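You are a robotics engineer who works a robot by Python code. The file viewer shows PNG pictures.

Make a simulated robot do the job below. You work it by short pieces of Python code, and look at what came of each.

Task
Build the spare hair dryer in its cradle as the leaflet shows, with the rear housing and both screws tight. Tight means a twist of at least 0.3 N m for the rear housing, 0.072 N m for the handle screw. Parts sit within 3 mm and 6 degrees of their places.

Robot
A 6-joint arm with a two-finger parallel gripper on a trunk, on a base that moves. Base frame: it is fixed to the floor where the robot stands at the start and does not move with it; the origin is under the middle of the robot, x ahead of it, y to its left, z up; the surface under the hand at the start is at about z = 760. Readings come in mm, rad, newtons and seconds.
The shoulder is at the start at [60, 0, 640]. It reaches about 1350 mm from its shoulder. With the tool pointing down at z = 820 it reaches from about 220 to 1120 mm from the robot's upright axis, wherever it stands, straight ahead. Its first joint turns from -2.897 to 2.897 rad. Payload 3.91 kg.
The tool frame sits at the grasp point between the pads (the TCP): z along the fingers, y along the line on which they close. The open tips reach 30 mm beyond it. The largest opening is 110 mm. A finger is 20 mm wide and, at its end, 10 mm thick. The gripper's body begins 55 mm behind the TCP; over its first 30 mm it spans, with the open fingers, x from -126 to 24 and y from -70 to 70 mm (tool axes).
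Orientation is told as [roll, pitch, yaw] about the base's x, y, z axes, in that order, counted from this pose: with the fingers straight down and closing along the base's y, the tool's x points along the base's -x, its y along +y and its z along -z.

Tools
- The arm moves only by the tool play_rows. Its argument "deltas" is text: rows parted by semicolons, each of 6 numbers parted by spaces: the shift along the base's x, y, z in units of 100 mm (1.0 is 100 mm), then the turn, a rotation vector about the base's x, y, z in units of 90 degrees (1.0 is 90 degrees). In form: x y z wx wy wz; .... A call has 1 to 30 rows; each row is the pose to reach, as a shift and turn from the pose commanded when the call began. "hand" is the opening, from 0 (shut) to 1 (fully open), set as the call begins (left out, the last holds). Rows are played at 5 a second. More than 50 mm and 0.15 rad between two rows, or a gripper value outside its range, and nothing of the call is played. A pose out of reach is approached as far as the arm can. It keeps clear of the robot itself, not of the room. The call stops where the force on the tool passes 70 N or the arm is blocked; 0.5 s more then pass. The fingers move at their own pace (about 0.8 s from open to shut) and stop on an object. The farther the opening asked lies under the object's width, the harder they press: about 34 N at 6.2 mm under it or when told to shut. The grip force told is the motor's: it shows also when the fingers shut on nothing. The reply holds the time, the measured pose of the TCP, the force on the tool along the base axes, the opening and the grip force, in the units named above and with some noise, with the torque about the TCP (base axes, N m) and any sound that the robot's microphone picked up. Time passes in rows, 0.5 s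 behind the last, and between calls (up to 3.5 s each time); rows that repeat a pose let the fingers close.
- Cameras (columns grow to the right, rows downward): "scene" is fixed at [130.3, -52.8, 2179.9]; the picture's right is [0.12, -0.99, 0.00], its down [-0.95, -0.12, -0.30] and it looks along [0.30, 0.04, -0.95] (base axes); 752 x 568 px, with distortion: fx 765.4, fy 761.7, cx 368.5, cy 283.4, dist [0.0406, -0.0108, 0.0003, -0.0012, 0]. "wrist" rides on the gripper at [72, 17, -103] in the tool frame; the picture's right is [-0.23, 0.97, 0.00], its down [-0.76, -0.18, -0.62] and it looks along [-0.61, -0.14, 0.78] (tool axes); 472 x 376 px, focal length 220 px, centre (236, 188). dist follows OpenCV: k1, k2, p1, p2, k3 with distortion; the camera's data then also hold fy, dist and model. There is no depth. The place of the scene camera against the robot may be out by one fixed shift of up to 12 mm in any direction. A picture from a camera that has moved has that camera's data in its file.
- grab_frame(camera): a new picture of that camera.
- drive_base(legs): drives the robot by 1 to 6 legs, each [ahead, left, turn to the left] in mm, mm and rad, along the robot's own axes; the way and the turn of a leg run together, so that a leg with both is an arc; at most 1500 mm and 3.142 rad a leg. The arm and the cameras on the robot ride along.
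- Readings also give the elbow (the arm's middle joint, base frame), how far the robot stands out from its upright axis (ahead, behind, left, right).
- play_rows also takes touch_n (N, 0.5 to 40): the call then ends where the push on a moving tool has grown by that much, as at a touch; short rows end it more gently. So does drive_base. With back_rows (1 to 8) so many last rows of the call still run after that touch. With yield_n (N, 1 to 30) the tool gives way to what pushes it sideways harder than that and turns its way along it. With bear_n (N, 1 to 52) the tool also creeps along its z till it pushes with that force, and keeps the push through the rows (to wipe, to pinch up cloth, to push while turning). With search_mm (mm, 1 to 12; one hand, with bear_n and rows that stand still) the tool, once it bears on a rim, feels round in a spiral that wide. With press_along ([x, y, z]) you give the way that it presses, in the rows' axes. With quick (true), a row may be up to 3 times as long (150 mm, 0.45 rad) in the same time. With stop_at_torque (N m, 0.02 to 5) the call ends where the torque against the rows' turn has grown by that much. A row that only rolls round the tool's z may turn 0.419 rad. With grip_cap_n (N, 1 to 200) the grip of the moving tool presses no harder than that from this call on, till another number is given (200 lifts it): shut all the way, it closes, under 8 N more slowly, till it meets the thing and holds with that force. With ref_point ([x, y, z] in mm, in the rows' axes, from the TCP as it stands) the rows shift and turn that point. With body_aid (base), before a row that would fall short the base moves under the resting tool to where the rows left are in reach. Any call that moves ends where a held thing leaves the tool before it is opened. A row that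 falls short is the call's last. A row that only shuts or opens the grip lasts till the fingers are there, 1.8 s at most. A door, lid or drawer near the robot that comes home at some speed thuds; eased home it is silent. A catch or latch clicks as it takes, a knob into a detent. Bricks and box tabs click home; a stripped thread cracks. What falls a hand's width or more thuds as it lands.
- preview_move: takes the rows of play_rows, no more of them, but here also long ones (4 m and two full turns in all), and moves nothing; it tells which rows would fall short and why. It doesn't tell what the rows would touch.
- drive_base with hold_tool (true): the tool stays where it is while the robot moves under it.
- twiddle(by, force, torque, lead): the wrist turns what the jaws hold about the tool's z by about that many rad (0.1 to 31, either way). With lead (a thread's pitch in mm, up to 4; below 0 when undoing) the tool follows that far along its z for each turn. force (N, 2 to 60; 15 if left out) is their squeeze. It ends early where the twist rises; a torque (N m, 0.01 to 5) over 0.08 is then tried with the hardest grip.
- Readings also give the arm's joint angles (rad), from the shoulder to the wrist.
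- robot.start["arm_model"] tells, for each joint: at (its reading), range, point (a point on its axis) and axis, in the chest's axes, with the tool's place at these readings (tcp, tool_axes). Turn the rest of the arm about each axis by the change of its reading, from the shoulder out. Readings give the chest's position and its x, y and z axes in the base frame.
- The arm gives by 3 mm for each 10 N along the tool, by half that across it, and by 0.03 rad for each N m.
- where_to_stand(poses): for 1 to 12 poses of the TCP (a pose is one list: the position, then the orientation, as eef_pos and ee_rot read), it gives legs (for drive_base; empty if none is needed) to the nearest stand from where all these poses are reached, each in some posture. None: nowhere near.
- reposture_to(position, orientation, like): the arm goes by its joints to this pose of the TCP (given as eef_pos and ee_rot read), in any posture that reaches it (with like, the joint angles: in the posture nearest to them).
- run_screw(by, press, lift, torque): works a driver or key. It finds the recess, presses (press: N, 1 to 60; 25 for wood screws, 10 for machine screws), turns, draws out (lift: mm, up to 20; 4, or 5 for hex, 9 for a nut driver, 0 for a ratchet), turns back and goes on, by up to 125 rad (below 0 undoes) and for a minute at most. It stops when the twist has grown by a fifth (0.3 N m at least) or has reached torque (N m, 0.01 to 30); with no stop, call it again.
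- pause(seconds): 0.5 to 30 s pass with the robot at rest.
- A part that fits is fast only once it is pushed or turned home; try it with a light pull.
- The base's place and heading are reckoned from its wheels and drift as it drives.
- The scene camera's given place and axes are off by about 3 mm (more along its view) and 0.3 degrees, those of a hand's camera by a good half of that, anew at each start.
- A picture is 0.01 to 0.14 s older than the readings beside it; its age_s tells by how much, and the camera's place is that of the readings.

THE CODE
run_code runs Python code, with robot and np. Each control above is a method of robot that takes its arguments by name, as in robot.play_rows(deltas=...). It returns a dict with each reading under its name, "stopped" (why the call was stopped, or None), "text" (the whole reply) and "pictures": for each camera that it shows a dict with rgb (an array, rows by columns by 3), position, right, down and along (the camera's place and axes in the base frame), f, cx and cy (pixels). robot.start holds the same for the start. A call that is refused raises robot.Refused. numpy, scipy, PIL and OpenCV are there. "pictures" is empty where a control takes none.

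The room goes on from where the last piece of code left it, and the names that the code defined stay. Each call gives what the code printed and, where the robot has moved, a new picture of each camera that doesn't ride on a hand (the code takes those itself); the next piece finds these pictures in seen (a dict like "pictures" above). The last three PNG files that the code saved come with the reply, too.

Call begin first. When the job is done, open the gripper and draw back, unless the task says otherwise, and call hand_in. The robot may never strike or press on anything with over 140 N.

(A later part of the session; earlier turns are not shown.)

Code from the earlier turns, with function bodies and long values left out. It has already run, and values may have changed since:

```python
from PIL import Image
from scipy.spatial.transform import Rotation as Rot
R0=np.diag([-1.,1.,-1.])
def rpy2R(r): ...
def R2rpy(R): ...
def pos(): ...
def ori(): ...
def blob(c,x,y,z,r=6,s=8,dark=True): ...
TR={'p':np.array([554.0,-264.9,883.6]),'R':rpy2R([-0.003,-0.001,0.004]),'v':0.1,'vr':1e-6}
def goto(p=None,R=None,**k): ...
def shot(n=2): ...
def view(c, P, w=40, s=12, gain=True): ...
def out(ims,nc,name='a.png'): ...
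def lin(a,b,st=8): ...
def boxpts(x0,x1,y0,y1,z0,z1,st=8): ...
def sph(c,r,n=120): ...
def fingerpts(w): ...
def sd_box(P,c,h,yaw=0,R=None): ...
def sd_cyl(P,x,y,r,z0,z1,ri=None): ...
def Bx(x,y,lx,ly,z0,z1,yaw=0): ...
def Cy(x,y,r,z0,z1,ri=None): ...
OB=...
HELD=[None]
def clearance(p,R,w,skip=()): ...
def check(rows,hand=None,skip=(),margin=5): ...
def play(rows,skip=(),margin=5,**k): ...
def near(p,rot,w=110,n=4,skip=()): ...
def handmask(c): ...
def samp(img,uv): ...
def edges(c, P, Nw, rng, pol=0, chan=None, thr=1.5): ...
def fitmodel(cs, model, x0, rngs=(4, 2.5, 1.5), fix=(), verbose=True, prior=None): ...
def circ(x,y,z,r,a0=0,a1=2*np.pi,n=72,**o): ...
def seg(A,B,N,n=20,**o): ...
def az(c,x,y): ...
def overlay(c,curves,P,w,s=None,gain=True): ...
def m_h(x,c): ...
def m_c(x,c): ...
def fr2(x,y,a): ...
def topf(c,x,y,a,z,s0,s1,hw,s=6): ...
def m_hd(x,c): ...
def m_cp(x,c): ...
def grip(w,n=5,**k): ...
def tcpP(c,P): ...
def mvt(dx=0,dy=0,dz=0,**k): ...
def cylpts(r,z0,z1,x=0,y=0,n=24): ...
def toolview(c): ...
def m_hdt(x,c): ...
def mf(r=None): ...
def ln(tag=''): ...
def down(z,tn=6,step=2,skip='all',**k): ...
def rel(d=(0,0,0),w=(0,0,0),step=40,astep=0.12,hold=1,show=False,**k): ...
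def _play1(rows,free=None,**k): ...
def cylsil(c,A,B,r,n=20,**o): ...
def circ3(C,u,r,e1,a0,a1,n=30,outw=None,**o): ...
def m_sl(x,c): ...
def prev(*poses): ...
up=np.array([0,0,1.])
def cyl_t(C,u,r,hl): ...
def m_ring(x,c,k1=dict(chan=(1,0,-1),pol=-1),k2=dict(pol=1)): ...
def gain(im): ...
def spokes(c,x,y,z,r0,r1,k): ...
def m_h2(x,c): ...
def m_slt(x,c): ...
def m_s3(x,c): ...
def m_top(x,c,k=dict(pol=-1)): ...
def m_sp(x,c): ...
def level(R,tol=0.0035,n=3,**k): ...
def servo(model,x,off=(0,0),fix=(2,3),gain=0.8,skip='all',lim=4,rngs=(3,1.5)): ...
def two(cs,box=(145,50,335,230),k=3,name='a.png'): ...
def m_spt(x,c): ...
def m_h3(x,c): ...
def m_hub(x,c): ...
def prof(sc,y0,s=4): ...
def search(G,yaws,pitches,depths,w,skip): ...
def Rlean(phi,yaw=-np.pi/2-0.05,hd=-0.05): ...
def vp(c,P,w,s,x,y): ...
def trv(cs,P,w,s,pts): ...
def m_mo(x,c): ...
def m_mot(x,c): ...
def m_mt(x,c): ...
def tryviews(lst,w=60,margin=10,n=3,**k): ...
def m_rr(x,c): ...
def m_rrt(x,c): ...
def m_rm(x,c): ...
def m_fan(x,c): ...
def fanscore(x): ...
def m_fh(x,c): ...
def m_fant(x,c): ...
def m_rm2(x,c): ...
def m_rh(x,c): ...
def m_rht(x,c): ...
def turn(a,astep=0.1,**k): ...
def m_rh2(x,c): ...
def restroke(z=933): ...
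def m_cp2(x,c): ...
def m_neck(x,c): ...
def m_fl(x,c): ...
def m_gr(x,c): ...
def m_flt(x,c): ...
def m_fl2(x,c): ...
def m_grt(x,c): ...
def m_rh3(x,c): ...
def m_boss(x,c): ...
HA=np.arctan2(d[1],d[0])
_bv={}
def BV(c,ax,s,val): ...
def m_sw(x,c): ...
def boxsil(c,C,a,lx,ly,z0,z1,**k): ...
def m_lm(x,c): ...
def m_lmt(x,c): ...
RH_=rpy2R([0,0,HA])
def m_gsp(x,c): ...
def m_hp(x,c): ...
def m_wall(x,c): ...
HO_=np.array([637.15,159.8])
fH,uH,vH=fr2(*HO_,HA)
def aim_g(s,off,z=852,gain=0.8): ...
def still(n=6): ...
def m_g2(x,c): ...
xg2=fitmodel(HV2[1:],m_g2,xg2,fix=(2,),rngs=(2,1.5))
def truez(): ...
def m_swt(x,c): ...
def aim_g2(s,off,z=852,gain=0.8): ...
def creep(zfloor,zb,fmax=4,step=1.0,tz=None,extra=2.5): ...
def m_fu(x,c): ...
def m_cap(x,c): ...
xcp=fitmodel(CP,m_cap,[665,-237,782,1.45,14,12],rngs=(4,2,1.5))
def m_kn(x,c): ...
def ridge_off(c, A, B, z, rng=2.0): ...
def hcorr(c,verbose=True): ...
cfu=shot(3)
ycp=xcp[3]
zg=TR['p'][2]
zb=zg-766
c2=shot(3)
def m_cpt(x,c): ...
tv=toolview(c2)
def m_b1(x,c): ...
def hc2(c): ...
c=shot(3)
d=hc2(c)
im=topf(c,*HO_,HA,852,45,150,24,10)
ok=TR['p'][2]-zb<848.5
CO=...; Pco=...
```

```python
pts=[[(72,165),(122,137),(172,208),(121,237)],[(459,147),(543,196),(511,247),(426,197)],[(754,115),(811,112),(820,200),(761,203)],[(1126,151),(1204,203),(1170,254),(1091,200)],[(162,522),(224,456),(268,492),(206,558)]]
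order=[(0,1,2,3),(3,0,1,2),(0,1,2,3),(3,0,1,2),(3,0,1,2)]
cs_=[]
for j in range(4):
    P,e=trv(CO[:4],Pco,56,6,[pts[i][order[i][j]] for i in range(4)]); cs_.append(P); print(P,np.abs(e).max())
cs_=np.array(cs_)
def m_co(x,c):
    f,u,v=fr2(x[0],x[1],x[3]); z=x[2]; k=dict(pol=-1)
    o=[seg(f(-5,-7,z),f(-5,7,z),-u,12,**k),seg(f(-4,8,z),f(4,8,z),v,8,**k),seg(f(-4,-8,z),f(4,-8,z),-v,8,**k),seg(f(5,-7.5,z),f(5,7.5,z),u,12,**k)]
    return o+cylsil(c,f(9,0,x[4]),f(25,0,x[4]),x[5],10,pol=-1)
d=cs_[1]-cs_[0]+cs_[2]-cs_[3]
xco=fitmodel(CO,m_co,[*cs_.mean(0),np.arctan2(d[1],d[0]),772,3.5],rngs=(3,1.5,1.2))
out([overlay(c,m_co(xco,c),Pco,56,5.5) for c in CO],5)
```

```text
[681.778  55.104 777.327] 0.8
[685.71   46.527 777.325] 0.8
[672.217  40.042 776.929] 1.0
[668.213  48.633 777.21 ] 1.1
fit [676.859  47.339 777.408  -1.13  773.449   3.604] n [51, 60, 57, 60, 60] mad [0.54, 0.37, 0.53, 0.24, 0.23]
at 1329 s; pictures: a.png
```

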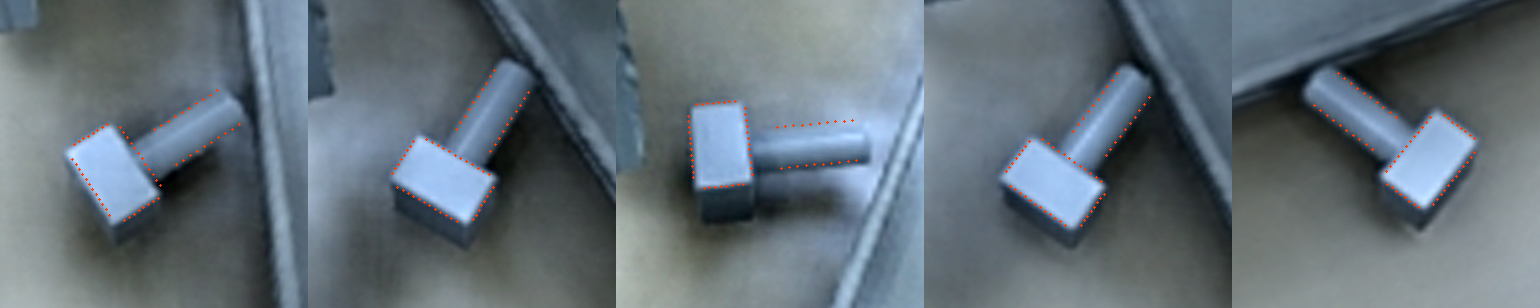

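```python
OB['cord']=Bx(*xco[:2],10,16,760,777.4,xco[3])
Rco=rpy2R([0,0.36,xco[3]]); pco=np.r_[xco[:2],769.5]-Rco[:,2]*29
print(near(pco,Rco,28,5))
goto([710,-10,900],[0,0,-1.13]); goto(pco+[10,-20,70],Rco); grip(28,5)
goto(pco+up*25,Rco,step=8,touch_n=3); goto(pco,Rco,step=3,touch_n=2.5,margin=3,hold=2); ln()
c,e=servo(m_co,xco,fix=(2,3,4,5),gain=0); print(Rco.T@(xco[:3]-pco))
grip(0,9,grip_cap_n=18); ln(); del OB['cord']
rel([0,0,30],step=4,skip='all',hold=1); c2=shot()
goto([650,-110,TR['p'][2]],step=15,touch_n=4); goto([650,-110,pco[2]+10],step=6,hold=2,margin=2)
r=down(pco[2],2.5,step=1); ln()
grip(28,5); rel([0,0,40],step=5,skip='all')
Pco=np.r_[(TR['p']+Rco[:,2]*29)[:2],774]; OB['cord']=Cy(*Pco[:2],10,760,784)
CO=tryviews([([*Pco[:2],835],[0,0,yw]) for yw in (0.3,-2.0,xco[3])])
def m_co(x,c):
    f,u,v=fr2(x[0],x[1],x[3]); z=x[2]; k=dict(pol=-1)
    o=[seg(f(-5,-7,z),f(-5,7,z),-u,12,**k),seg(f(-4,8,z),f(4,8,z),v,8,**k),seg(f(-4,-8,z),f(4,-8,z),-v,8,**k),seg(f(5,-7.5,z),f(5,7.5,z),u,12,**k)]
    return o
xco2=fitmodel(CO,m_co,[*Pco[:2],783.2,xco[3]],rngs=(3,1.5,1.2))
out([overlay(c,m_co(xco2,c),Pco,56,6) for c in CO],3)
```

```text
[('tray', 3.2, [-10, -24, 30]), ('table', 5.0, [-10, 14, 30]), ('cord', 6.0, [2, -14, 26]), ('hnest', 13.2, [-127, 22, -42]), ('cplate', 24.5, [10, 14, 30])]
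 cmd [681.3  38.1 796.6] pos [682.   37.8 796.3] rot [-0.003  0.365 -1.13 ] F [-0.3  0.1 -0.1] T [ 0.02 -0.02  0.01] w 28.3 
target in tool [ 3.2   0.08 21.57] world [677.2  47.4]
[ 2.786 -0.    21.599]
 cmd [681.3  38.1 796.6] pos [681.9  37.3 795.8] rot [-0.002  0.365 -1.13 ] F [-0.2 -0.1  0.3] T [ 0.01 -0.01 -0.03] w 15.0 
Traceback (most recent call last):
  File "code122", line 10, in <module>
    goto([650,-110,TR['p'][2]],step=15,touch_n=4); goto([650,-110,pco[2]+10],step=6,hold=2,margin=2)
    ~~~~^^^^^^^^^^^^^^^^^^^^^^^^^^^^^^^^^^^^^^^^^
  File "code16", line 32, in goto
    return rel(d,w,**k)
  File "code30", line 16, in rel
    r=play(rows,**k)
  File "code23", line 59, in play
    if bad: raise Stop('would collide: %s'%bad)
            ^^^^^^^^^^^^^^^^^^^^^^^^^^^^^^^^^^^
Stop: would collide: {'hpost': (np.float64(-7.0), array([-127.,   37.,  -49.]), array([661., -56., 827.]))}
at 1344 s; pictures: scene
```

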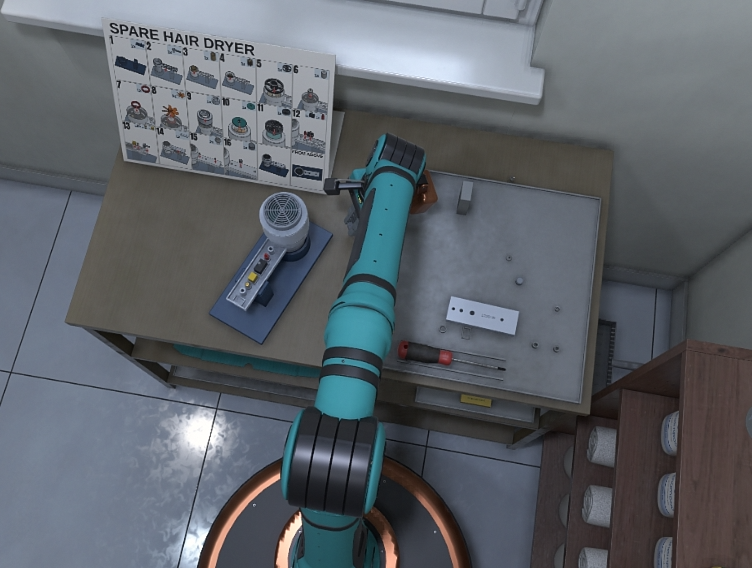

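```python
goto([650,0,850],step=15,touch_n=4); goto([605,-60,850],step=15,touch_n=4); goto([605,-60,pco[2]+12],step=6,hold=2,margin=2,touch_n=4)
r=down(pco[2],2.5,step=1); ln()
grip(28,5); rel([0,0,40],step=5,skip='all')
Pco=np.r_[(TR['p']+Rco[:,2]*29)[:2],774]; OB['cord']=Cy(*Pco[:2],10,760,784)
CO=tryviews([([*Pco[:2],835],[0,0,yw]) for yw in (0.3,-2.0,xco[3])])
def m_co(x,c):
    f,u,v=fr2(x[0],x[1],x[3]); z=x[2]; k=dict(pol=-1)
    o=[seg(f(-5,-7,z),f(-5,7,z),-u,12,**k),seg(f(-4,8,z),f(4,8,z),v,8,**k),seg(f(-4,-8,z),f(4,-8,z),-v,8,**k),seg(f(5,-7.5,z),f(5,7.5,z),u,12,**k)]
    return o
xco2=fitmodel(CO,m_co,[*Pco[:2],783.2,xco[3]],rngs=(3,1.5,1.2))
out([overlay(c,m_co(xco2,c),Pco,56,6) for c in CO],3)
```

```text
cmd [605.  -60.  802.5] pos [604.4 -60.8 802.5] rot [-0.002  0.365 -1.13 ] F [ 0.  -0.5  1.1] T [-0.01  0.01  0.01] w 15.0 stopped in row 10: the force on the tool changed by as much as was ask
fit [601.093 -50.96  781.884  -1.119] n [39, 26, 33] mad [0.59, 0.09, 0.2]
at 1368 s; pictures: scene, a.png
```

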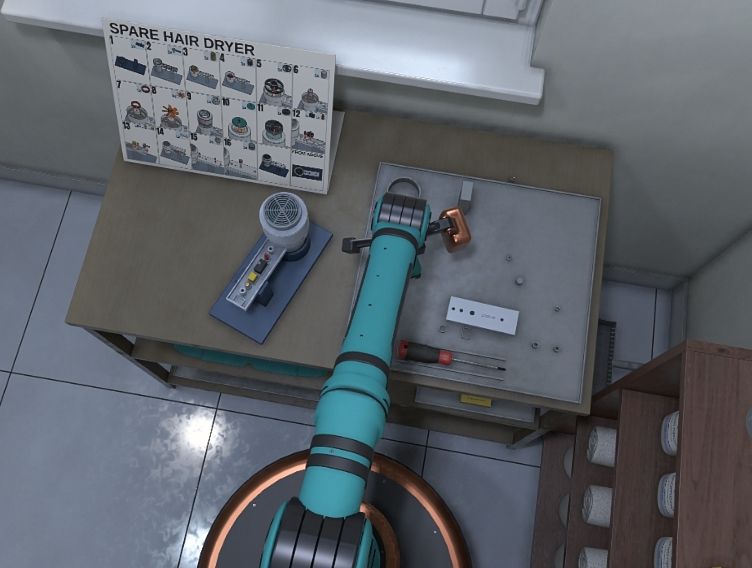

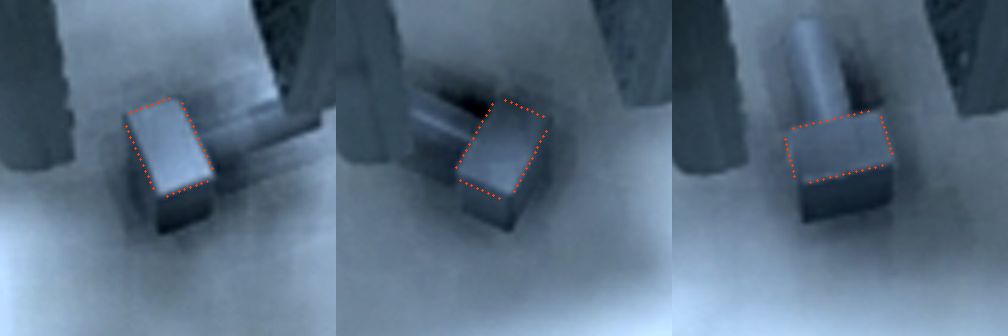

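```python
OB['cord']=Bx(*xco2[:2],10,16,760,783,xco2[3]); yco=xco2[3]
goto([*xco2[:2],830],[0,0,yco]); goto([*xco2[:2],805.3],step=4,touch_n=2.5,hold=2,margin=3); level([0,0,yco]); ln()
c,e=servo(m_co,[*xco2[:2],782.7,yco],fix=(2,3))
grip(0,9,grip_cap_n=22); ln(); zg=TR['p'][2]; zb=zg-766
rel([0,0,20],step=4,skip='all',hold=2); c2=shot(3)
def m_cot(x,c):
    return [seg([x[0]+5,-7,zb],[x[0]+5,6,zb],[1,0,0],12,pol=1),seg([x[1]+5,-7,zg-782.7],[x[1]+5,6,zg-782.7],[1,0,0],12,pol=-1)]
tv=toolview(c2); tv['mask']=tv['mask']&False
xt=fitmodel([tv],m_cot,[0,0],rngs=(2,1.5))
del OB['cord']; HELD[0]=np.vstack([boxpts(-5,5,-8,8,22,zb,4),boxpts(-28,-5,-3.5,3.5,23,31,4)])
rel([0,0,60],step=30,skip=('tray',)); goto([500,0,945],[0,0,0.5],step=35); goto([470,120,945],[0,0,2.0],step=35); goto(fH(161.5,0,925),RH_,step=35)
goto(fH(161.5,0,897),step=3,touch_n=3,margin=1,hold=2,skip=('handle',)); level(RH_); ln()
c3=shot(3); o=hcorr(c3); print(tcpP(c3,fH(161.5,0,852)))
two([c,c2],(195,110,280,195),5); Image.fromarray(topf(c3,*HO_,HA,852,85,190,24,10)).save('b.png')
```

```text
cmd [601.3 -51.  805.2] pos [602.4 -51.1 804.5] rot [ 0.001 -0.002 -1.117] F [-0.4 -0.   0.2] T [ 0.01 -0.02  0.  ] w 28.2 
target in tool [ 0.77 -1.13 21.8 ] world [600.9 -50.8]
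 cmd [600.5 -50.9 805.1] pos [601.4 -51.1 804.3] rot [-0.001 -0.002 -1.117] F [-0.  -0.1  0.2] T [ 0.02 -0.02  0.  ] w 15.0 
fit [0.338 0.895] n [23] mad [0.1]
 cmd [489.5 225.3 897.1] pos [489.7 225.2 896.8] rot [-0.004  0.001  2.723] F [ 0.1  0.2 -0.2] T [-0.04 -0.01  0.04] w 15.0 
{'wall_s': np.float64(-0.25), 'wall_t': np.float64(0.58), 'capnear': -1.05, 'capfar': 1.55, 'capL': 1.45, 'capR': -0.05}
[-0.408 -0.121 44.997]
at 1390 s; pictures: scene, a.png, b.png
```

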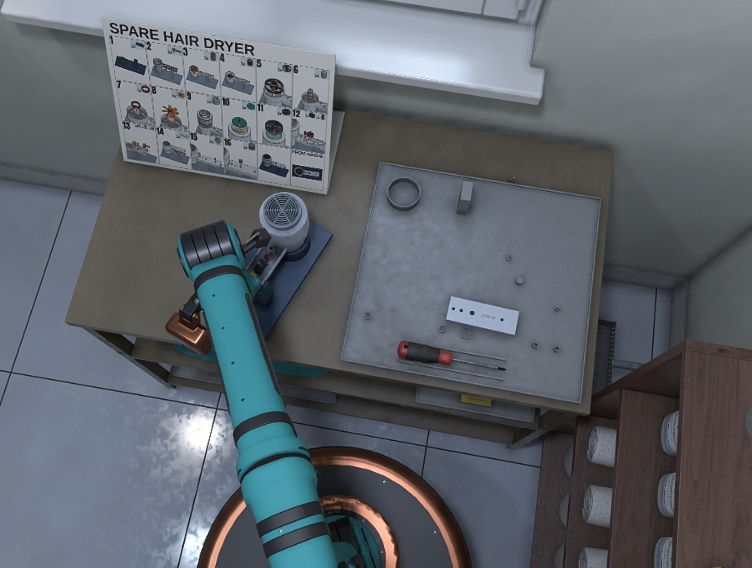

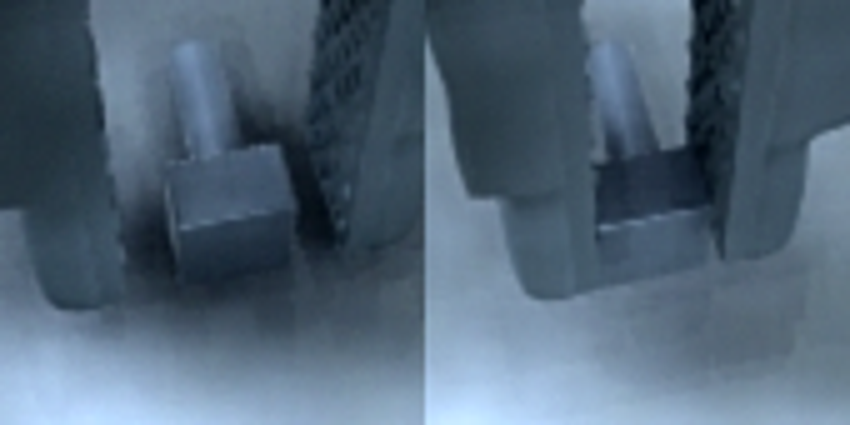

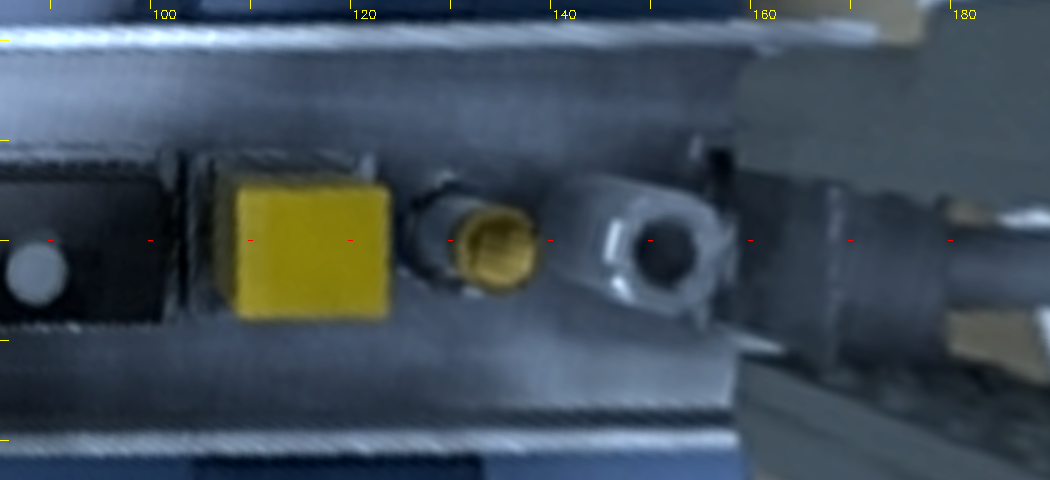

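```python
mvt(-0.6,0.6,3,skip='all',hold=1)
creep(847.7,zb)
ok=TR['p'][2]-zb<848.5
if ok:
    rel([0,0,1.8],hold=1,skip='all',free=False)
    grip(23,5); HELD[0]=None
    rel([0,0,35],step=3,skip='all',touch_n=3); OB['cordin']=Bx(*fH(173,0,0)[:2],34,16,848,865,HA)
    goto(fH(140,0,935),RH_); grip(70,4)
    IN=tryviews([(fH(s,t,z),[0,0,yw]) for s,t,z,yw in ((120,0,935,HA),(115,0,935,HA-1.57),(150,0,935,HA-np.pi),(115,0,935,HA-np.pi*1.5))],margin=6)
    out([view(c,fH(115,0,858),150,5) for c in IN[1::2]],2)
```

```text
cmd bottom 854.1 read 855.6 F tool [0.2 0.2 0.1] 
cmd bottom 853.1 read 853.5 F tool [-0.3  0.   0.1] 
cmd bottom 852.1 read 852.4 F tool [-0.1  0.   0.2] 
cmd bottom 851.1 read 850.4 F tool [-0.1 -0.   0.3] 
cmd bottom 850.1 read 849.8 F tool [0.1 0.  0.1] 
cmd bottom 849.1 read 849.7 F tool [-0.1  0.  -0.1] 
cmd bottom 848.1 read 848.6 F tool [-0.4  0.5 -0.1] 
cmd bottom 847.1 read 847.8 F tool [-0.2 -0.1  0. ] 
cmd bottom 846.1 read 847.7 F tool [-0.9 -1.1 -2.6] 
cmd bottom 845.1 read 847.6 F tool [ 0.8  0.3 -5.4]
at 1422 s; pictures: scene, a.png
```

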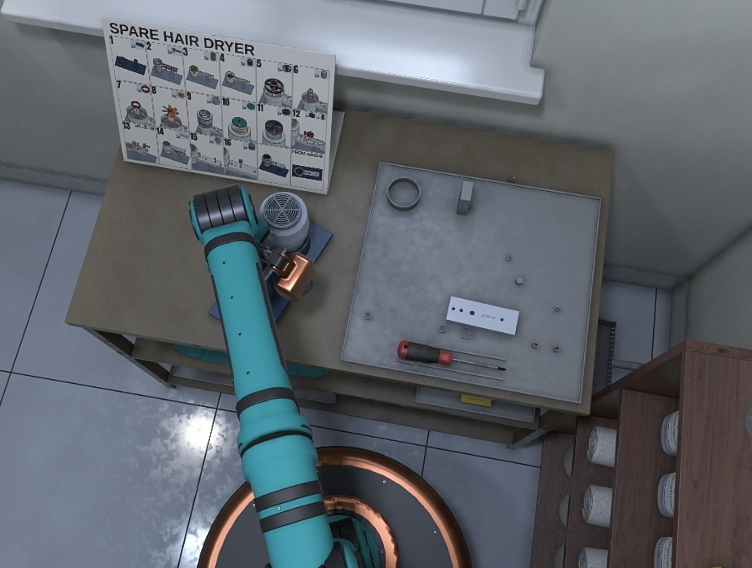

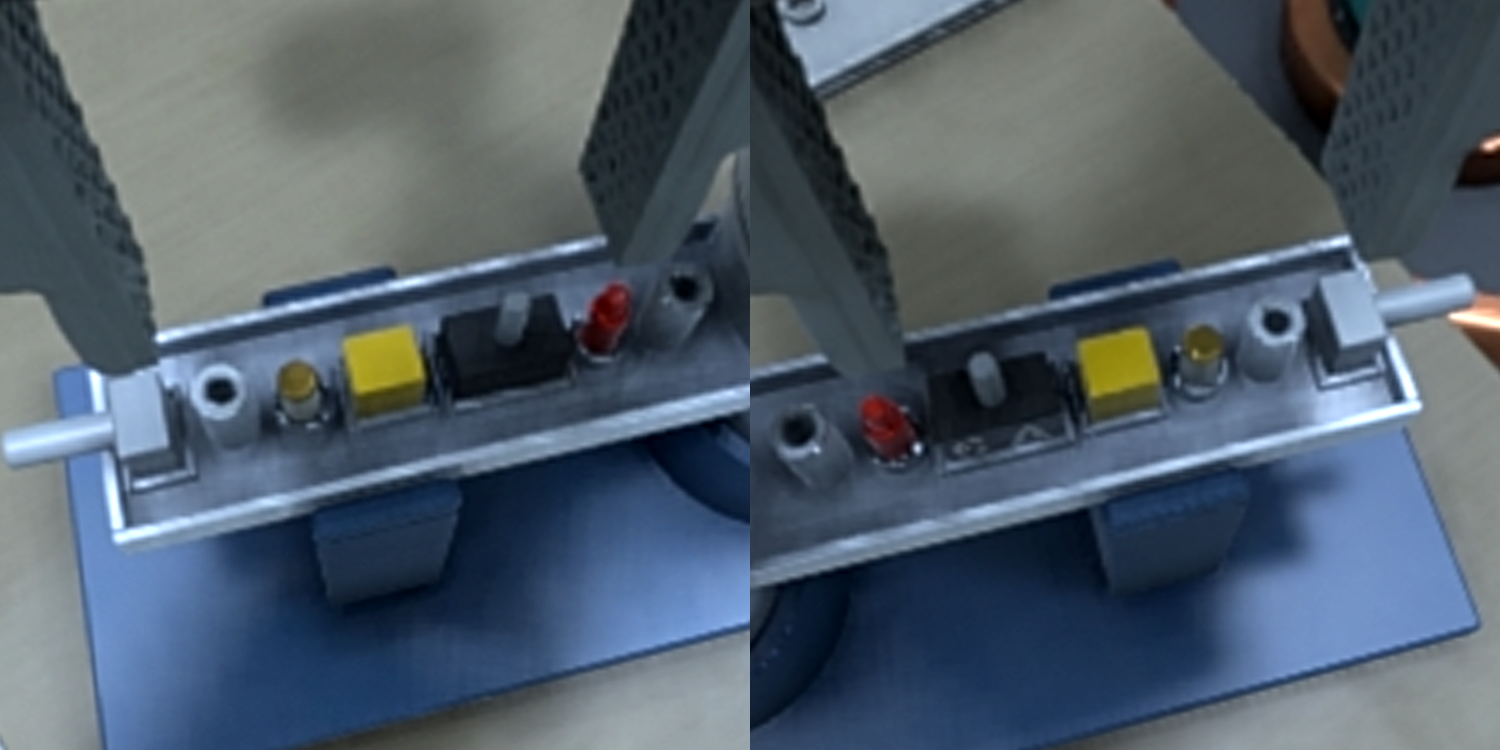

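```python
goto([520,60,950],[0,0,-1.0]); goto([545,-218,900],[0,0,-1.6]); grip(110,5)
CVV=tryviews([([545,-218,865],[0,0,-1.68]),([545,-218,865],[0,0,-0.8]),([555,-218,865],[0,0,0]),([545,-218,865],[0,0,1.46]),([545,-218,870],[0,0,2.3])],margin=8)
def m_cv(x,c):
    # origin: first screw hole; x[3] heading, x[4] pitch along, x[5] roll
    R=Rot.from_euler('z',x[3]).as_matrix()@Rot.from_rotvec([x[5],x[4],0]).as_matrix(); C=np.array(x[:3]); o=[]
    for s,r in ((0,2.7),(15,3.1),(36,4.2),(93,2.7)): o.append(circ3(C+R[:,0]*s,R[:,2],r,R[:,0],0,6,n=14,pol=1,thr=8))
    f=lambda s,t: C+R[:,0]*s+R[:,1]*t
    o+=[seg(f(x[6],x[8]),f(x[7],x[8]),R[:,1],30,pol=-1,thr=5),seg(f(x[6],-x[8]),f(x[7],-x[8]),-R[:,1],30,pol=-1,thr=5),seg(f(x[6],-20),f(x[6],20),-R[:,0],14,pol=-1,thr=5),seg(f(x[7],-20),f(x[7],20),R[:,0],14,pol=-1,thr=5)]
    return o
h1=blob(CVV[2],548,-165,782.7,8)[0]; h4=blob(CVV[2],538,-256,782.7,9)[0]; print(h1,h4)
xcv=fitmodel(CVV,m_cv,[*h1,np.arctan2(*(h4-h1)[1::-1]),0,0,-9.3,121.5,23.5],rngs=(3,2,1.5))
out([overlay(c,m_cv(xcv,c),(h1+h4)/2,160,3.2) for c in CVV[::2]],3)
```

```text
[ 543.724 -165.201  782.7  ] [ 533.413 -257.883  782.7  ]
fit [ 543.045 -165.712  783.475   -1.68     0.003   -0.004   -9.291  121.431   23.597] n [144, 144, 144, 144, 128] mad [0.1, 0.31, 0.49, 0.19, 0.91]
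at 1439 s; pictures: scene, a.png
```

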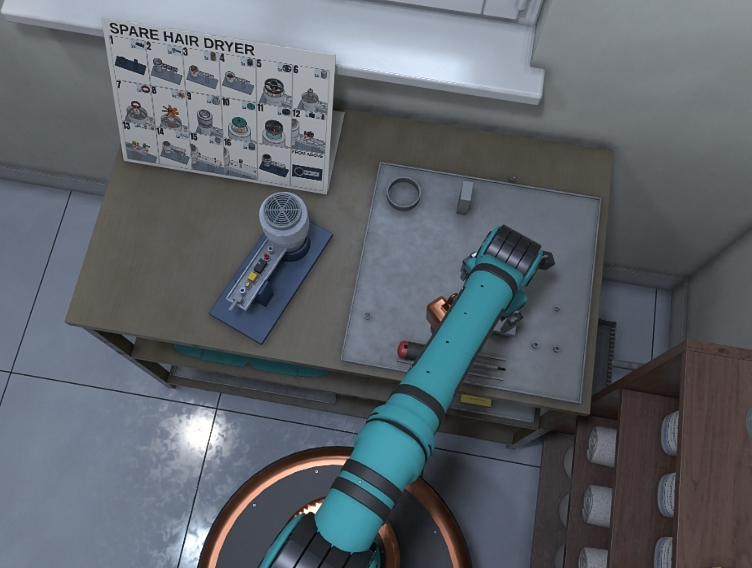

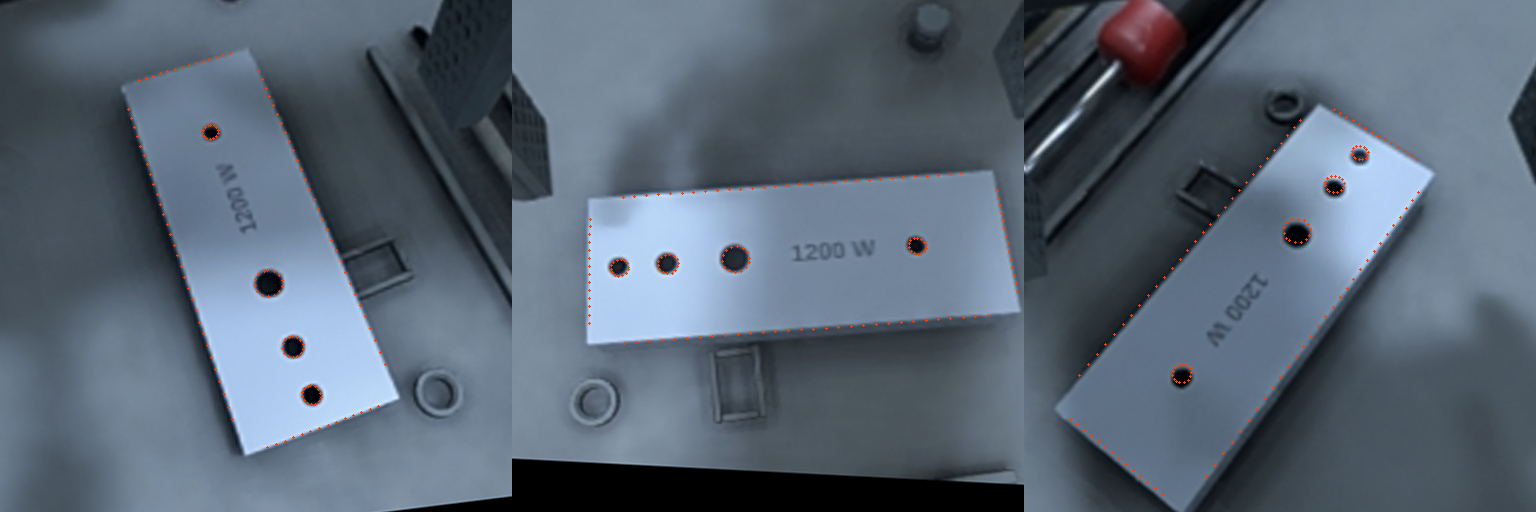

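```python
ycv=xcv[3]; ucv=np.array([np.cos(ycv),np.sin(ycv),0]); OB['cover']=Bx(*(xcv[:2]+56*ucv[:2]),131,47.3,760,783.5,ycv)
pcv=np.r_[xcv[:2],0]+41*ucv
goto(pcv+[0,0,865],[0,0,0.4]); goto(pcv+[0,0,850],[0,0,ycv]); grip(60,5)
goto(pcv+[0,0,802],step=4,touch_n=2.5,hold=2,margin=3); level([0,0,ycv]); ln()
c=shot(2); x=fitmodel([c],m_cv,xcv,fix=(2,4,5,6,7,8),rngs=(2,1.5)); e=tcpP(c,x[:3]+41*ucv); print(e)
if abs(e[1])>0.5: mvt(0,e[1]*.8,0,skip='all',hold=1)
grip(0,9,grip_cap_n=25); ln(); zg=TR['p'][2]; zb=zg-766
rel([0,0,20],step=4,skip='all',hold=2); c2=shot(3)
def m_cvt(x,c): return [(P@R0,(N[0]@R0,N[1]@R0),o) for P,N,o in m_cv(x,c)]
xt=fitmodel([toolview(c2)],m_cvt,[-41,0,783.4-zg,0,0,0,*xcv[6:]],fix=(4,5,6,7,8),rngs=(2,1.5))
xt2=fitmodel([toolview(c2)],m_cvt,[-41,0,783.4-zg,0,0,0,*xcv[6:]],fix=(6,7,8),rngs=(2,1.5))
two([c,c2],(145,50,335,230),3)
```

```text
cmd [ 538.6 -206.4  802.1] pos [ 538.3 -205.2  800.2] rot [ 0.003  0.002 -1.68 ] F [-0.   0.1  0.1] T [0.01 0.   0.03] w 59.4 
fit [ 543.657 -165.517  783.475   -1.679    0.003   -0.004   -9.291  121.431   23.597] n [101] mad [0.2]
[-0.385  0.569 17.978]
 cmd [ 539.1 -206.5  802. ] pos [ 539.4 -207.1  801.7] rot [ 0.001  0.002 -1.68 ] F [-0.1  0.1  0.6] T [ 0.01  0.02 -0.03] w 46.7 
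fit [-40.477  -0.082 -18.298  -0.      0.      0.     -9.291 121.431  23.597] n [71] mad [0.11]
fit [-40.47   -0.073 -18.312  -0.001   0.001  -0.005  -9.291 121.431  23.597] n [71] mad [0.12]
at 1459 s; pictures: scene, a.png
```

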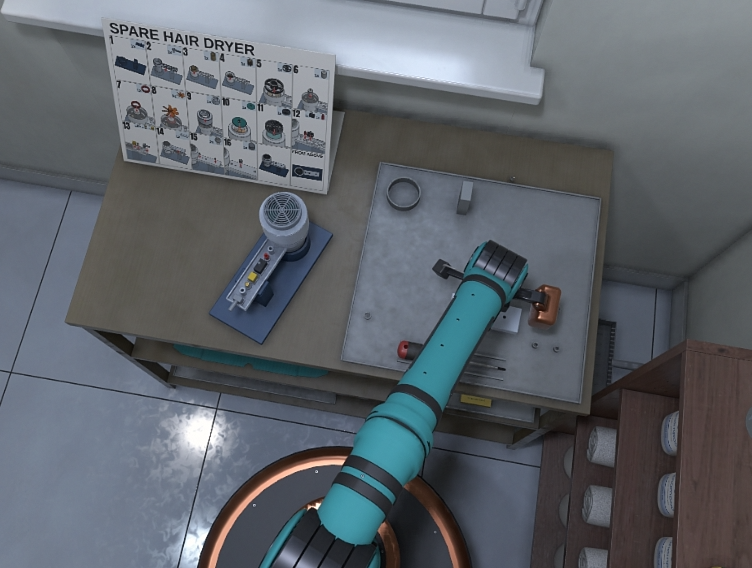

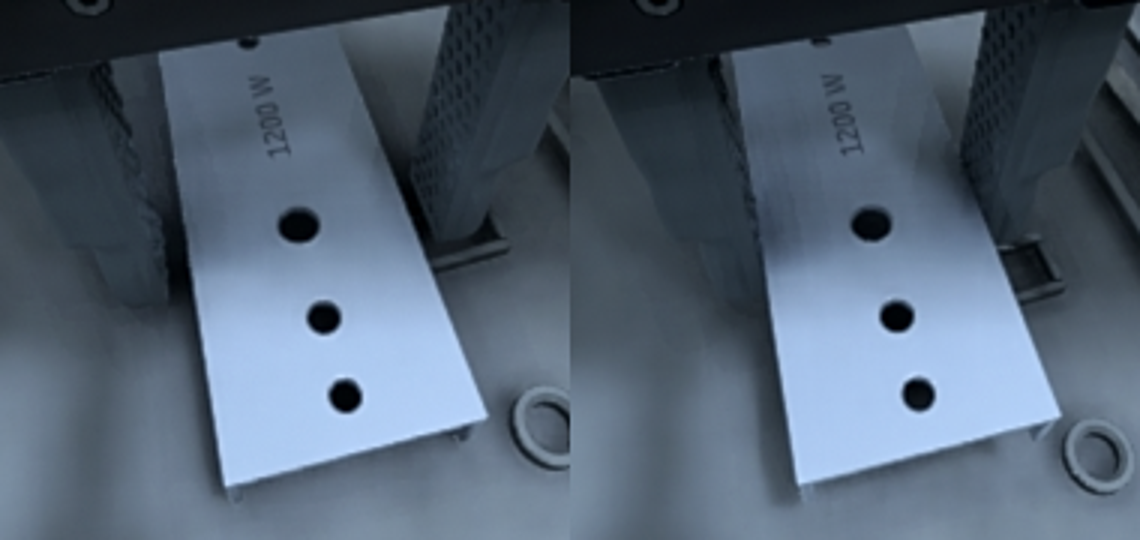

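```python
import inspect
print(pos(), R2rpy(ori()), TR['p'])
print(list(OB.keys()))
```

```text
[ 539.6 -205.6  820.7] [ 0.001  0.002 -1.68 ] [ 539.118 -206.365  821.884]
['table', 'tray', 'wall', 'sill', 'shelf', 'leaflet', 'leafback', 'hpost', 'fanpin', 'knob', 'cover', 'screwA', 'screwC', 'driver', 'shaft', 'cplate', 'cring', 'cpost', 'hnest', 'housing', 'handle', 'trim', 'rwall', 'rearon', 'grilleon', 'boss1', 'boss2', 'lampin', 'switchin', 'stem', 'fusein', 'capin', 'cordin']
at 1459 s; pictures: none, as the robot has not moved
```

```python
del OB['cover']
HELD[0]=boxpts(-81,50,-23.6,23.6,18,36)
print(fH(93,0,930), fH(150,0,930))
goto([539,-206,1020],hold=1,margin=3,skip=('tray',))
print(ln())
```

```text
[552.173 197.587 930.   ] [500.09  220.747 930.   ]
 cmd [ 538.8 -206.1 1020. ] pos [ 537.4 -206.7 1020.3] rot [ 0.001  0.002 -1.68 ] F [ 0.6 -0.1 -0.4] T [-0.01 -0.02  0.01] w 46.7 
None
at 1460 s; pictures: scene
```

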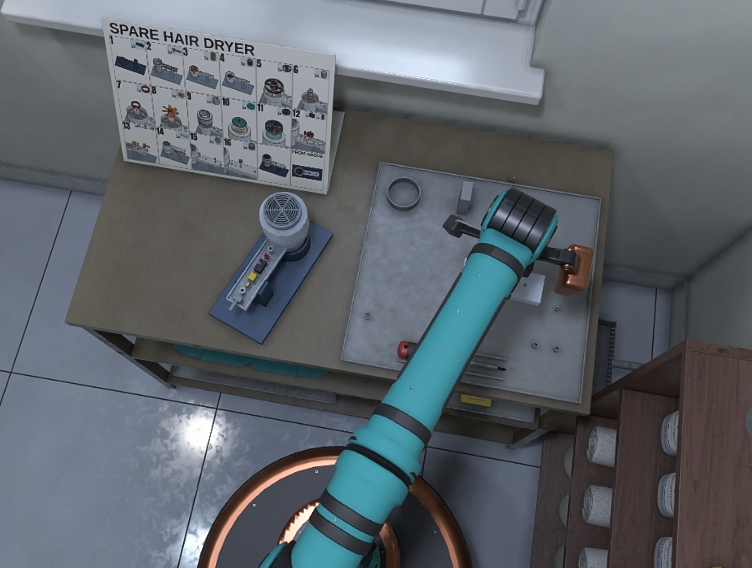

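```python
goto([540,-50,1020],[0,0,0],hold=0)
goto([530,100,1020],[0,0,1.4],hold=0)
goto(fH(115,0,1010),RH_,hold=2)
ln()
print(near(fH(93,0,930),RH_,47,6)); print(near(fH(105,0,930),RH_,47,6))
c=shot(2); out([c['rgb']],1,'a.png') if False else None
```

```text
cmd [ 532.1  206.5 1009.8] pos [ 532.   206.5 1008.9] rot [ 0.003 -0.002  2.723] F [-0.1  0.1 -0.3] T [ 0.02 -0.03  0.  ] w 46.7 
[('rearon', 1.4, [50, -4, 18]), ('housing', 8.5, [50, -4, 36]), ('grilleon', 11.3, [50, -4, 18]), ('stem', 17.3, [0, -4, 36]), ('lampin', 23.0, [25, -4, 36]), ('boss1', 27.0, [41, -4, 36])]
[('rearon', 13.3, [50, -4, 18]), ('housing', 16.8, [50, -4, 36]), ('stem', 17.1, [17, 4, 36]), ('grilleon', 21.5, [50, -4, 18]), ('lampin', 23.1, [33, -4, 36]), ('boss1', 27.0, [50, -4, 36])]
at 1471 s; pictures: scene
```

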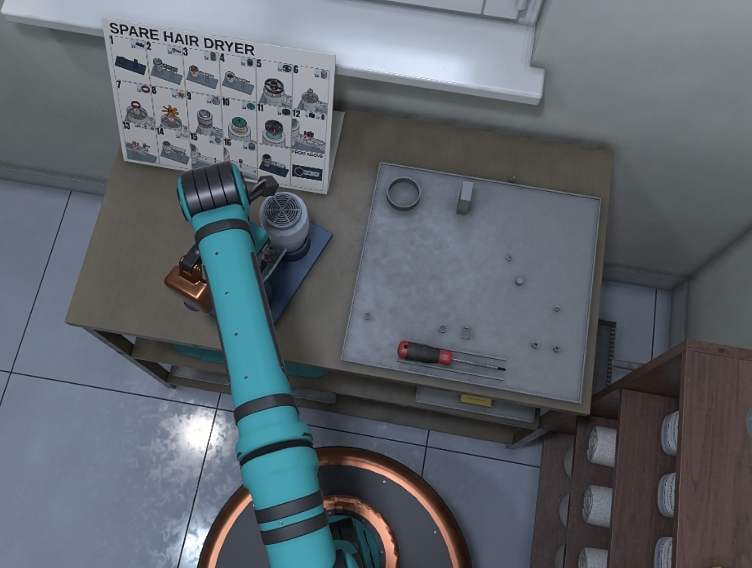

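```python
goto(fH(100,0,960),RH_,hold=1,margin=4)
goto(fH(100,0,922),RH_,step=15,hold=2,margin=4,touch_n=6)
level(RH_); ln()
c=shot(3); ca=c
Image.fromarray(gain(c['rgb'][::-1,::-1])).resize((944,752),Image.BICUBIC).save('a.png')
print(near(fH(93,0,888),RH_,47,8))
```

```text
cmd [545.7 200.3 921.8] pos [545.6 199.9 920.8] rot [ 0.003 -0.002  2.723] F [ 0.  -0.1 -0.8] T [0.   0.   0.01] w 46.7 
[('handle', -5.0, [-72, -14, 36]), ('cordin', -3.3, [-81, -4, 27]), ('switchin', -2.3, [9, 4, 36]), ('capin', -1.3, [-23, -4, 36]), ('boss1', -0.8, [41, -4, 36]), ('cpost', -0.0, [-40, -23, 36]), ('boss2', 0.6, [-56, -4, 36]), ('lampin', 0.7, [25, -4, 18])]
at 1474 s; pictures: scene, a.png
```

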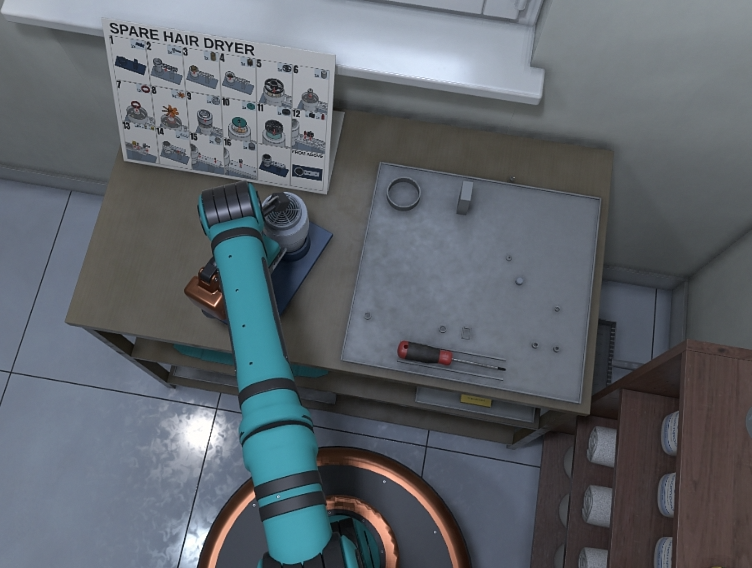

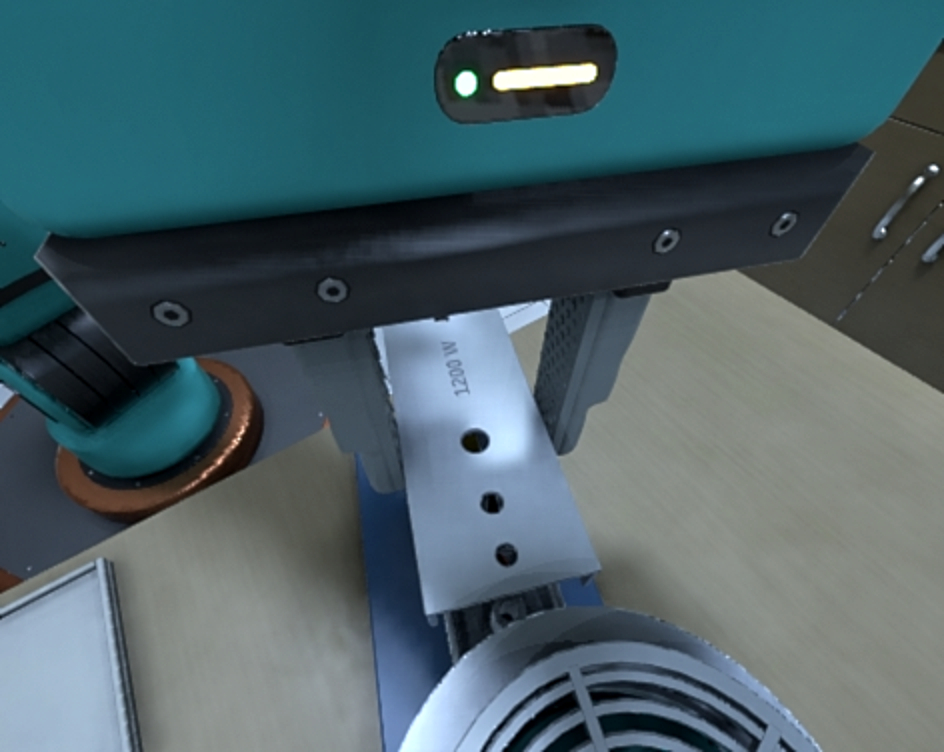

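```python
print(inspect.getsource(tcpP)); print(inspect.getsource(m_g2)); print(xg2)
def covfit(c,verbose=True):
    R=c['tR'] if 'tR' in c else ori()
    p=c['tp']+R@np.array([40.5,-0.1,18.3])
    x=fitmodel([c],m_cv,[*p,R2rpy(R)[2],0,0,-9.29,121.43,23.6],fix=(5,6,7,8),rngs=(3,2,1.5),verbose=verbose)
    return x
print(ca.keys())
x=covfit(ca); print(tcpP(ca,x[:3]))
xg=fitmodel([ca],m_g2,xg2,fix=(3,4,5,6),rngs=(4,2,1.5)); dg=xg[:3]-xg2[:3]; print(dg)
d=x[:3]-dg-fH(52.5,0,0); print('hole1 s,t,z err',d@uH,d@vH,d[2])
out([overlay(ca,m_cv(x,ca),x[:3]+20*uH,110),overlay(ca,m_g2(xg,ca),fH(30,0,935),90)],2)
```

```text
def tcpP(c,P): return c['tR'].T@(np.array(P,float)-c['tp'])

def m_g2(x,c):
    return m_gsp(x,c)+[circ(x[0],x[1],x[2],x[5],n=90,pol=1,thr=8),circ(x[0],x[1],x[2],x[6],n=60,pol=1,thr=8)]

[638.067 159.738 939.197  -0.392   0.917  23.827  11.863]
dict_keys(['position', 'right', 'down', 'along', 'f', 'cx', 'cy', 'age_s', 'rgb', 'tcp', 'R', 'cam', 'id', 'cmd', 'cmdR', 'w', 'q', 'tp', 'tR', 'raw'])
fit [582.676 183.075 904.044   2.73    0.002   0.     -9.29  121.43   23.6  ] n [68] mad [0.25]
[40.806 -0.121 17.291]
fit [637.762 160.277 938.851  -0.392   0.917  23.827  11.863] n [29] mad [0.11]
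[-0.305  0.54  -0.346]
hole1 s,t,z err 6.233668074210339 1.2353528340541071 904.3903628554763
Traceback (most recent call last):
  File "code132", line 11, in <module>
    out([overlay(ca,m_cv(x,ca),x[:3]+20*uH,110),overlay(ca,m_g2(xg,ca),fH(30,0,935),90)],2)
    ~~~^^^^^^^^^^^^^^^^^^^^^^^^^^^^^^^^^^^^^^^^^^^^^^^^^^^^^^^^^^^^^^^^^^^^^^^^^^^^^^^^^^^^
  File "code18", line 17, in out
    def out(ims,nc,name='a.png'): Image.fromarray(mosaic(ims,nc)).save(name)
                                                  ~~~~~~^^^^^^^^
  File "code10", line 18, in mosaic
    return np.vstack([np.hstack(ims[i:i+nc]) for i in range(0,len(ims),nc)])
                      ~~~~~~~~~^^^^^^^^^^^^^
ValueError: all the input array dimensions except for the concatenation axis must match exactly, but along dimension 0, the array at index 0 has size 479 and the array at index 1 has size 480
at 1474 s; pictures: none, as the robot has not moved
```

```python
out([overlay(ca,m_cv(x,ca),x[:3]+20*uH,120),overlay(ca,m_g2(xg,ca),fH(30,0,935),80)],2)
```

```text
at 1474 s; pictures: a.png
```

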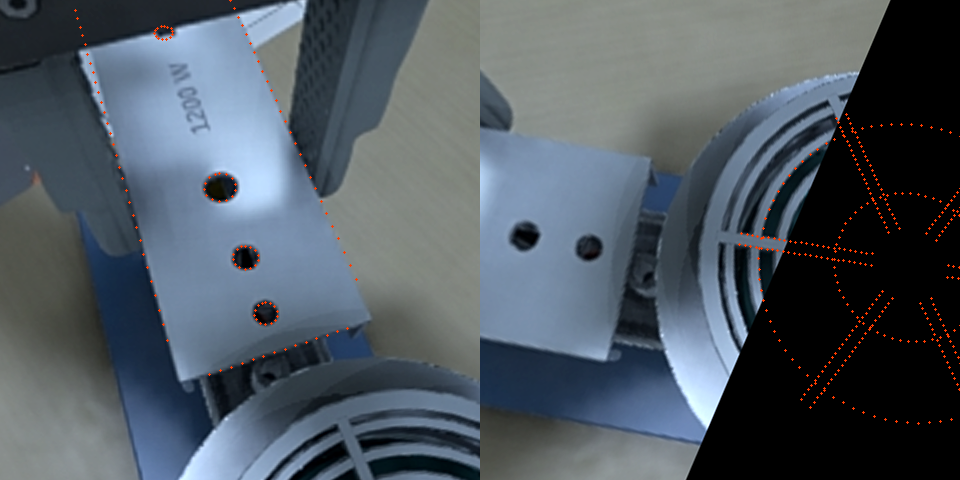

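```python
def cov_err(n=3):
    c=shot(n); x=covfit(c,False); xg=fitmodel([c],m_g2,xg2,fix=(3,4,5,6),rngs=(4,2,1.5),verbose=True); dg=xg[:3]-xg2[:3]
    d=x[:3]-dg-fH(52.5,0,0); print('inhand',tcpP(c,x[:3]).round(2),'dg',dg.round(2),'hole1 s,t err %.2f %.2f top z %.2f'%(d@uH,d@vH,d[2]),'head err %.4f pitch %.4f'%(x[3]-HA,x[4]))
    return c,x,np.array([d@uH,d@vH,d[2]])
rel(-uH*4.5-vH*0.8,step=2,hold=3,skip='all',touch_n=4); ln()
c,x,e=cov_err()
Image.fromarray(gain(c['rgb'][::-1,::-1])).resize((944,752),Image.BICUBIC).save('a.png')
```

```text
cmd [550.2 199.3 921.8] pos [550.6 199.4 921.6] rot [ 0.003 -0.002  2.723] F [ 0.2  0.1 -0.2] T [ 0.    0.   -0.02] w 46.7 
fit [638.078 160.195 938.866  -0.392   0.917  23.827  11.863] n [50] mad [0.1]
inhand [40.88 -0.13 17.16] dg [ 0.01  0.46 -0.33] hole1 s,t err 1.56 -0.35 top z 904.67 head err 0.0052 pitch 0.0057
at 1475 s; pictures: scene, a.png
```

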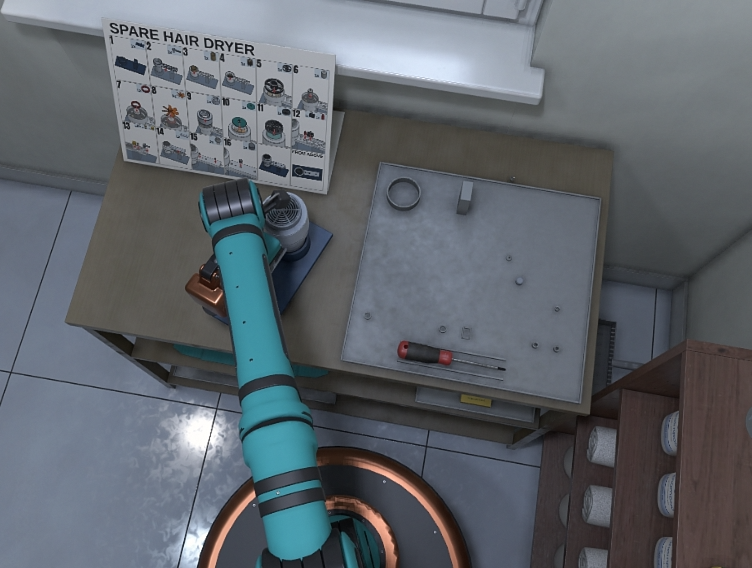

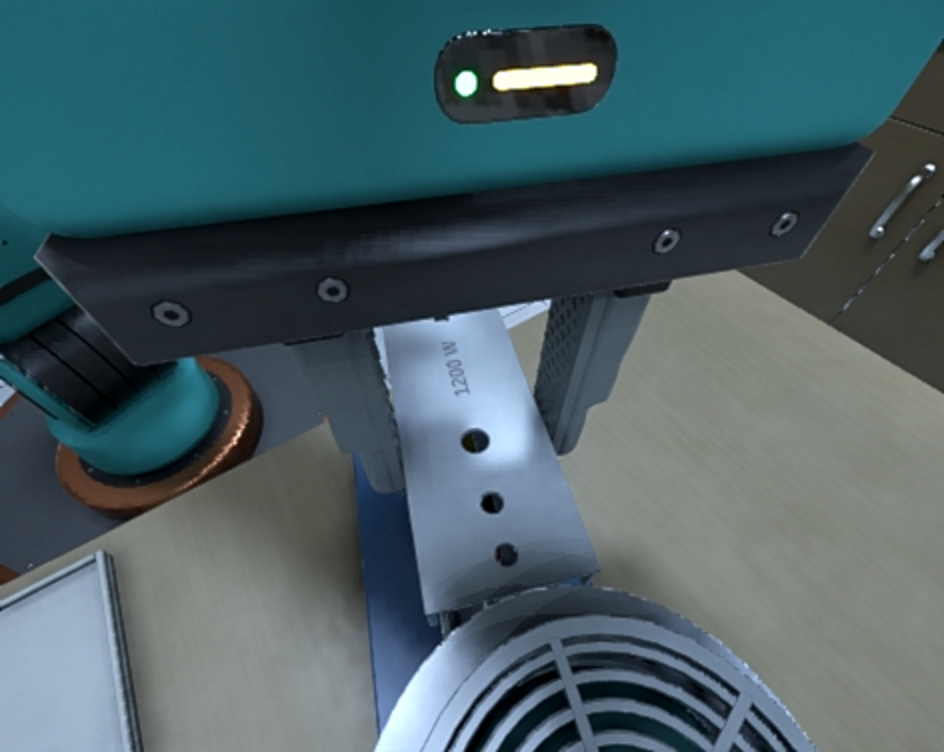

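```python
rel(-uH*0.8+vH*0.2,w=[0,0,-0.004],hold=2,skip='all')
r=down(902,tn=4,step=2); ln()
c,x,e=cov_err()
Image.fromarray(gain(c['rgb'][::-1,::-1])).resize((944,752),Image.BICUBIC).save('a.png')
```

```text
cmd [551.1 198.8 902.1] pos [552.  199.3 902.8] rot [ 0.003 -0.002  2.723] F [-0.  -0.2 -0.6] T [-0.04  0.02  0.02] w 46.7 
fit [638.095 160.715 939.026  -0.392   0.917  23.827  11.863] n [60] mad [0.1]
inhand [40.43  0.02 17.93] dg [ 0.03  0.98 -0.17] hole1 s,t err 0.65 0.34 top z 884.66 head err 0.0000 pitch 0.0046
at 1479 s; pictures: scene, a.png
```

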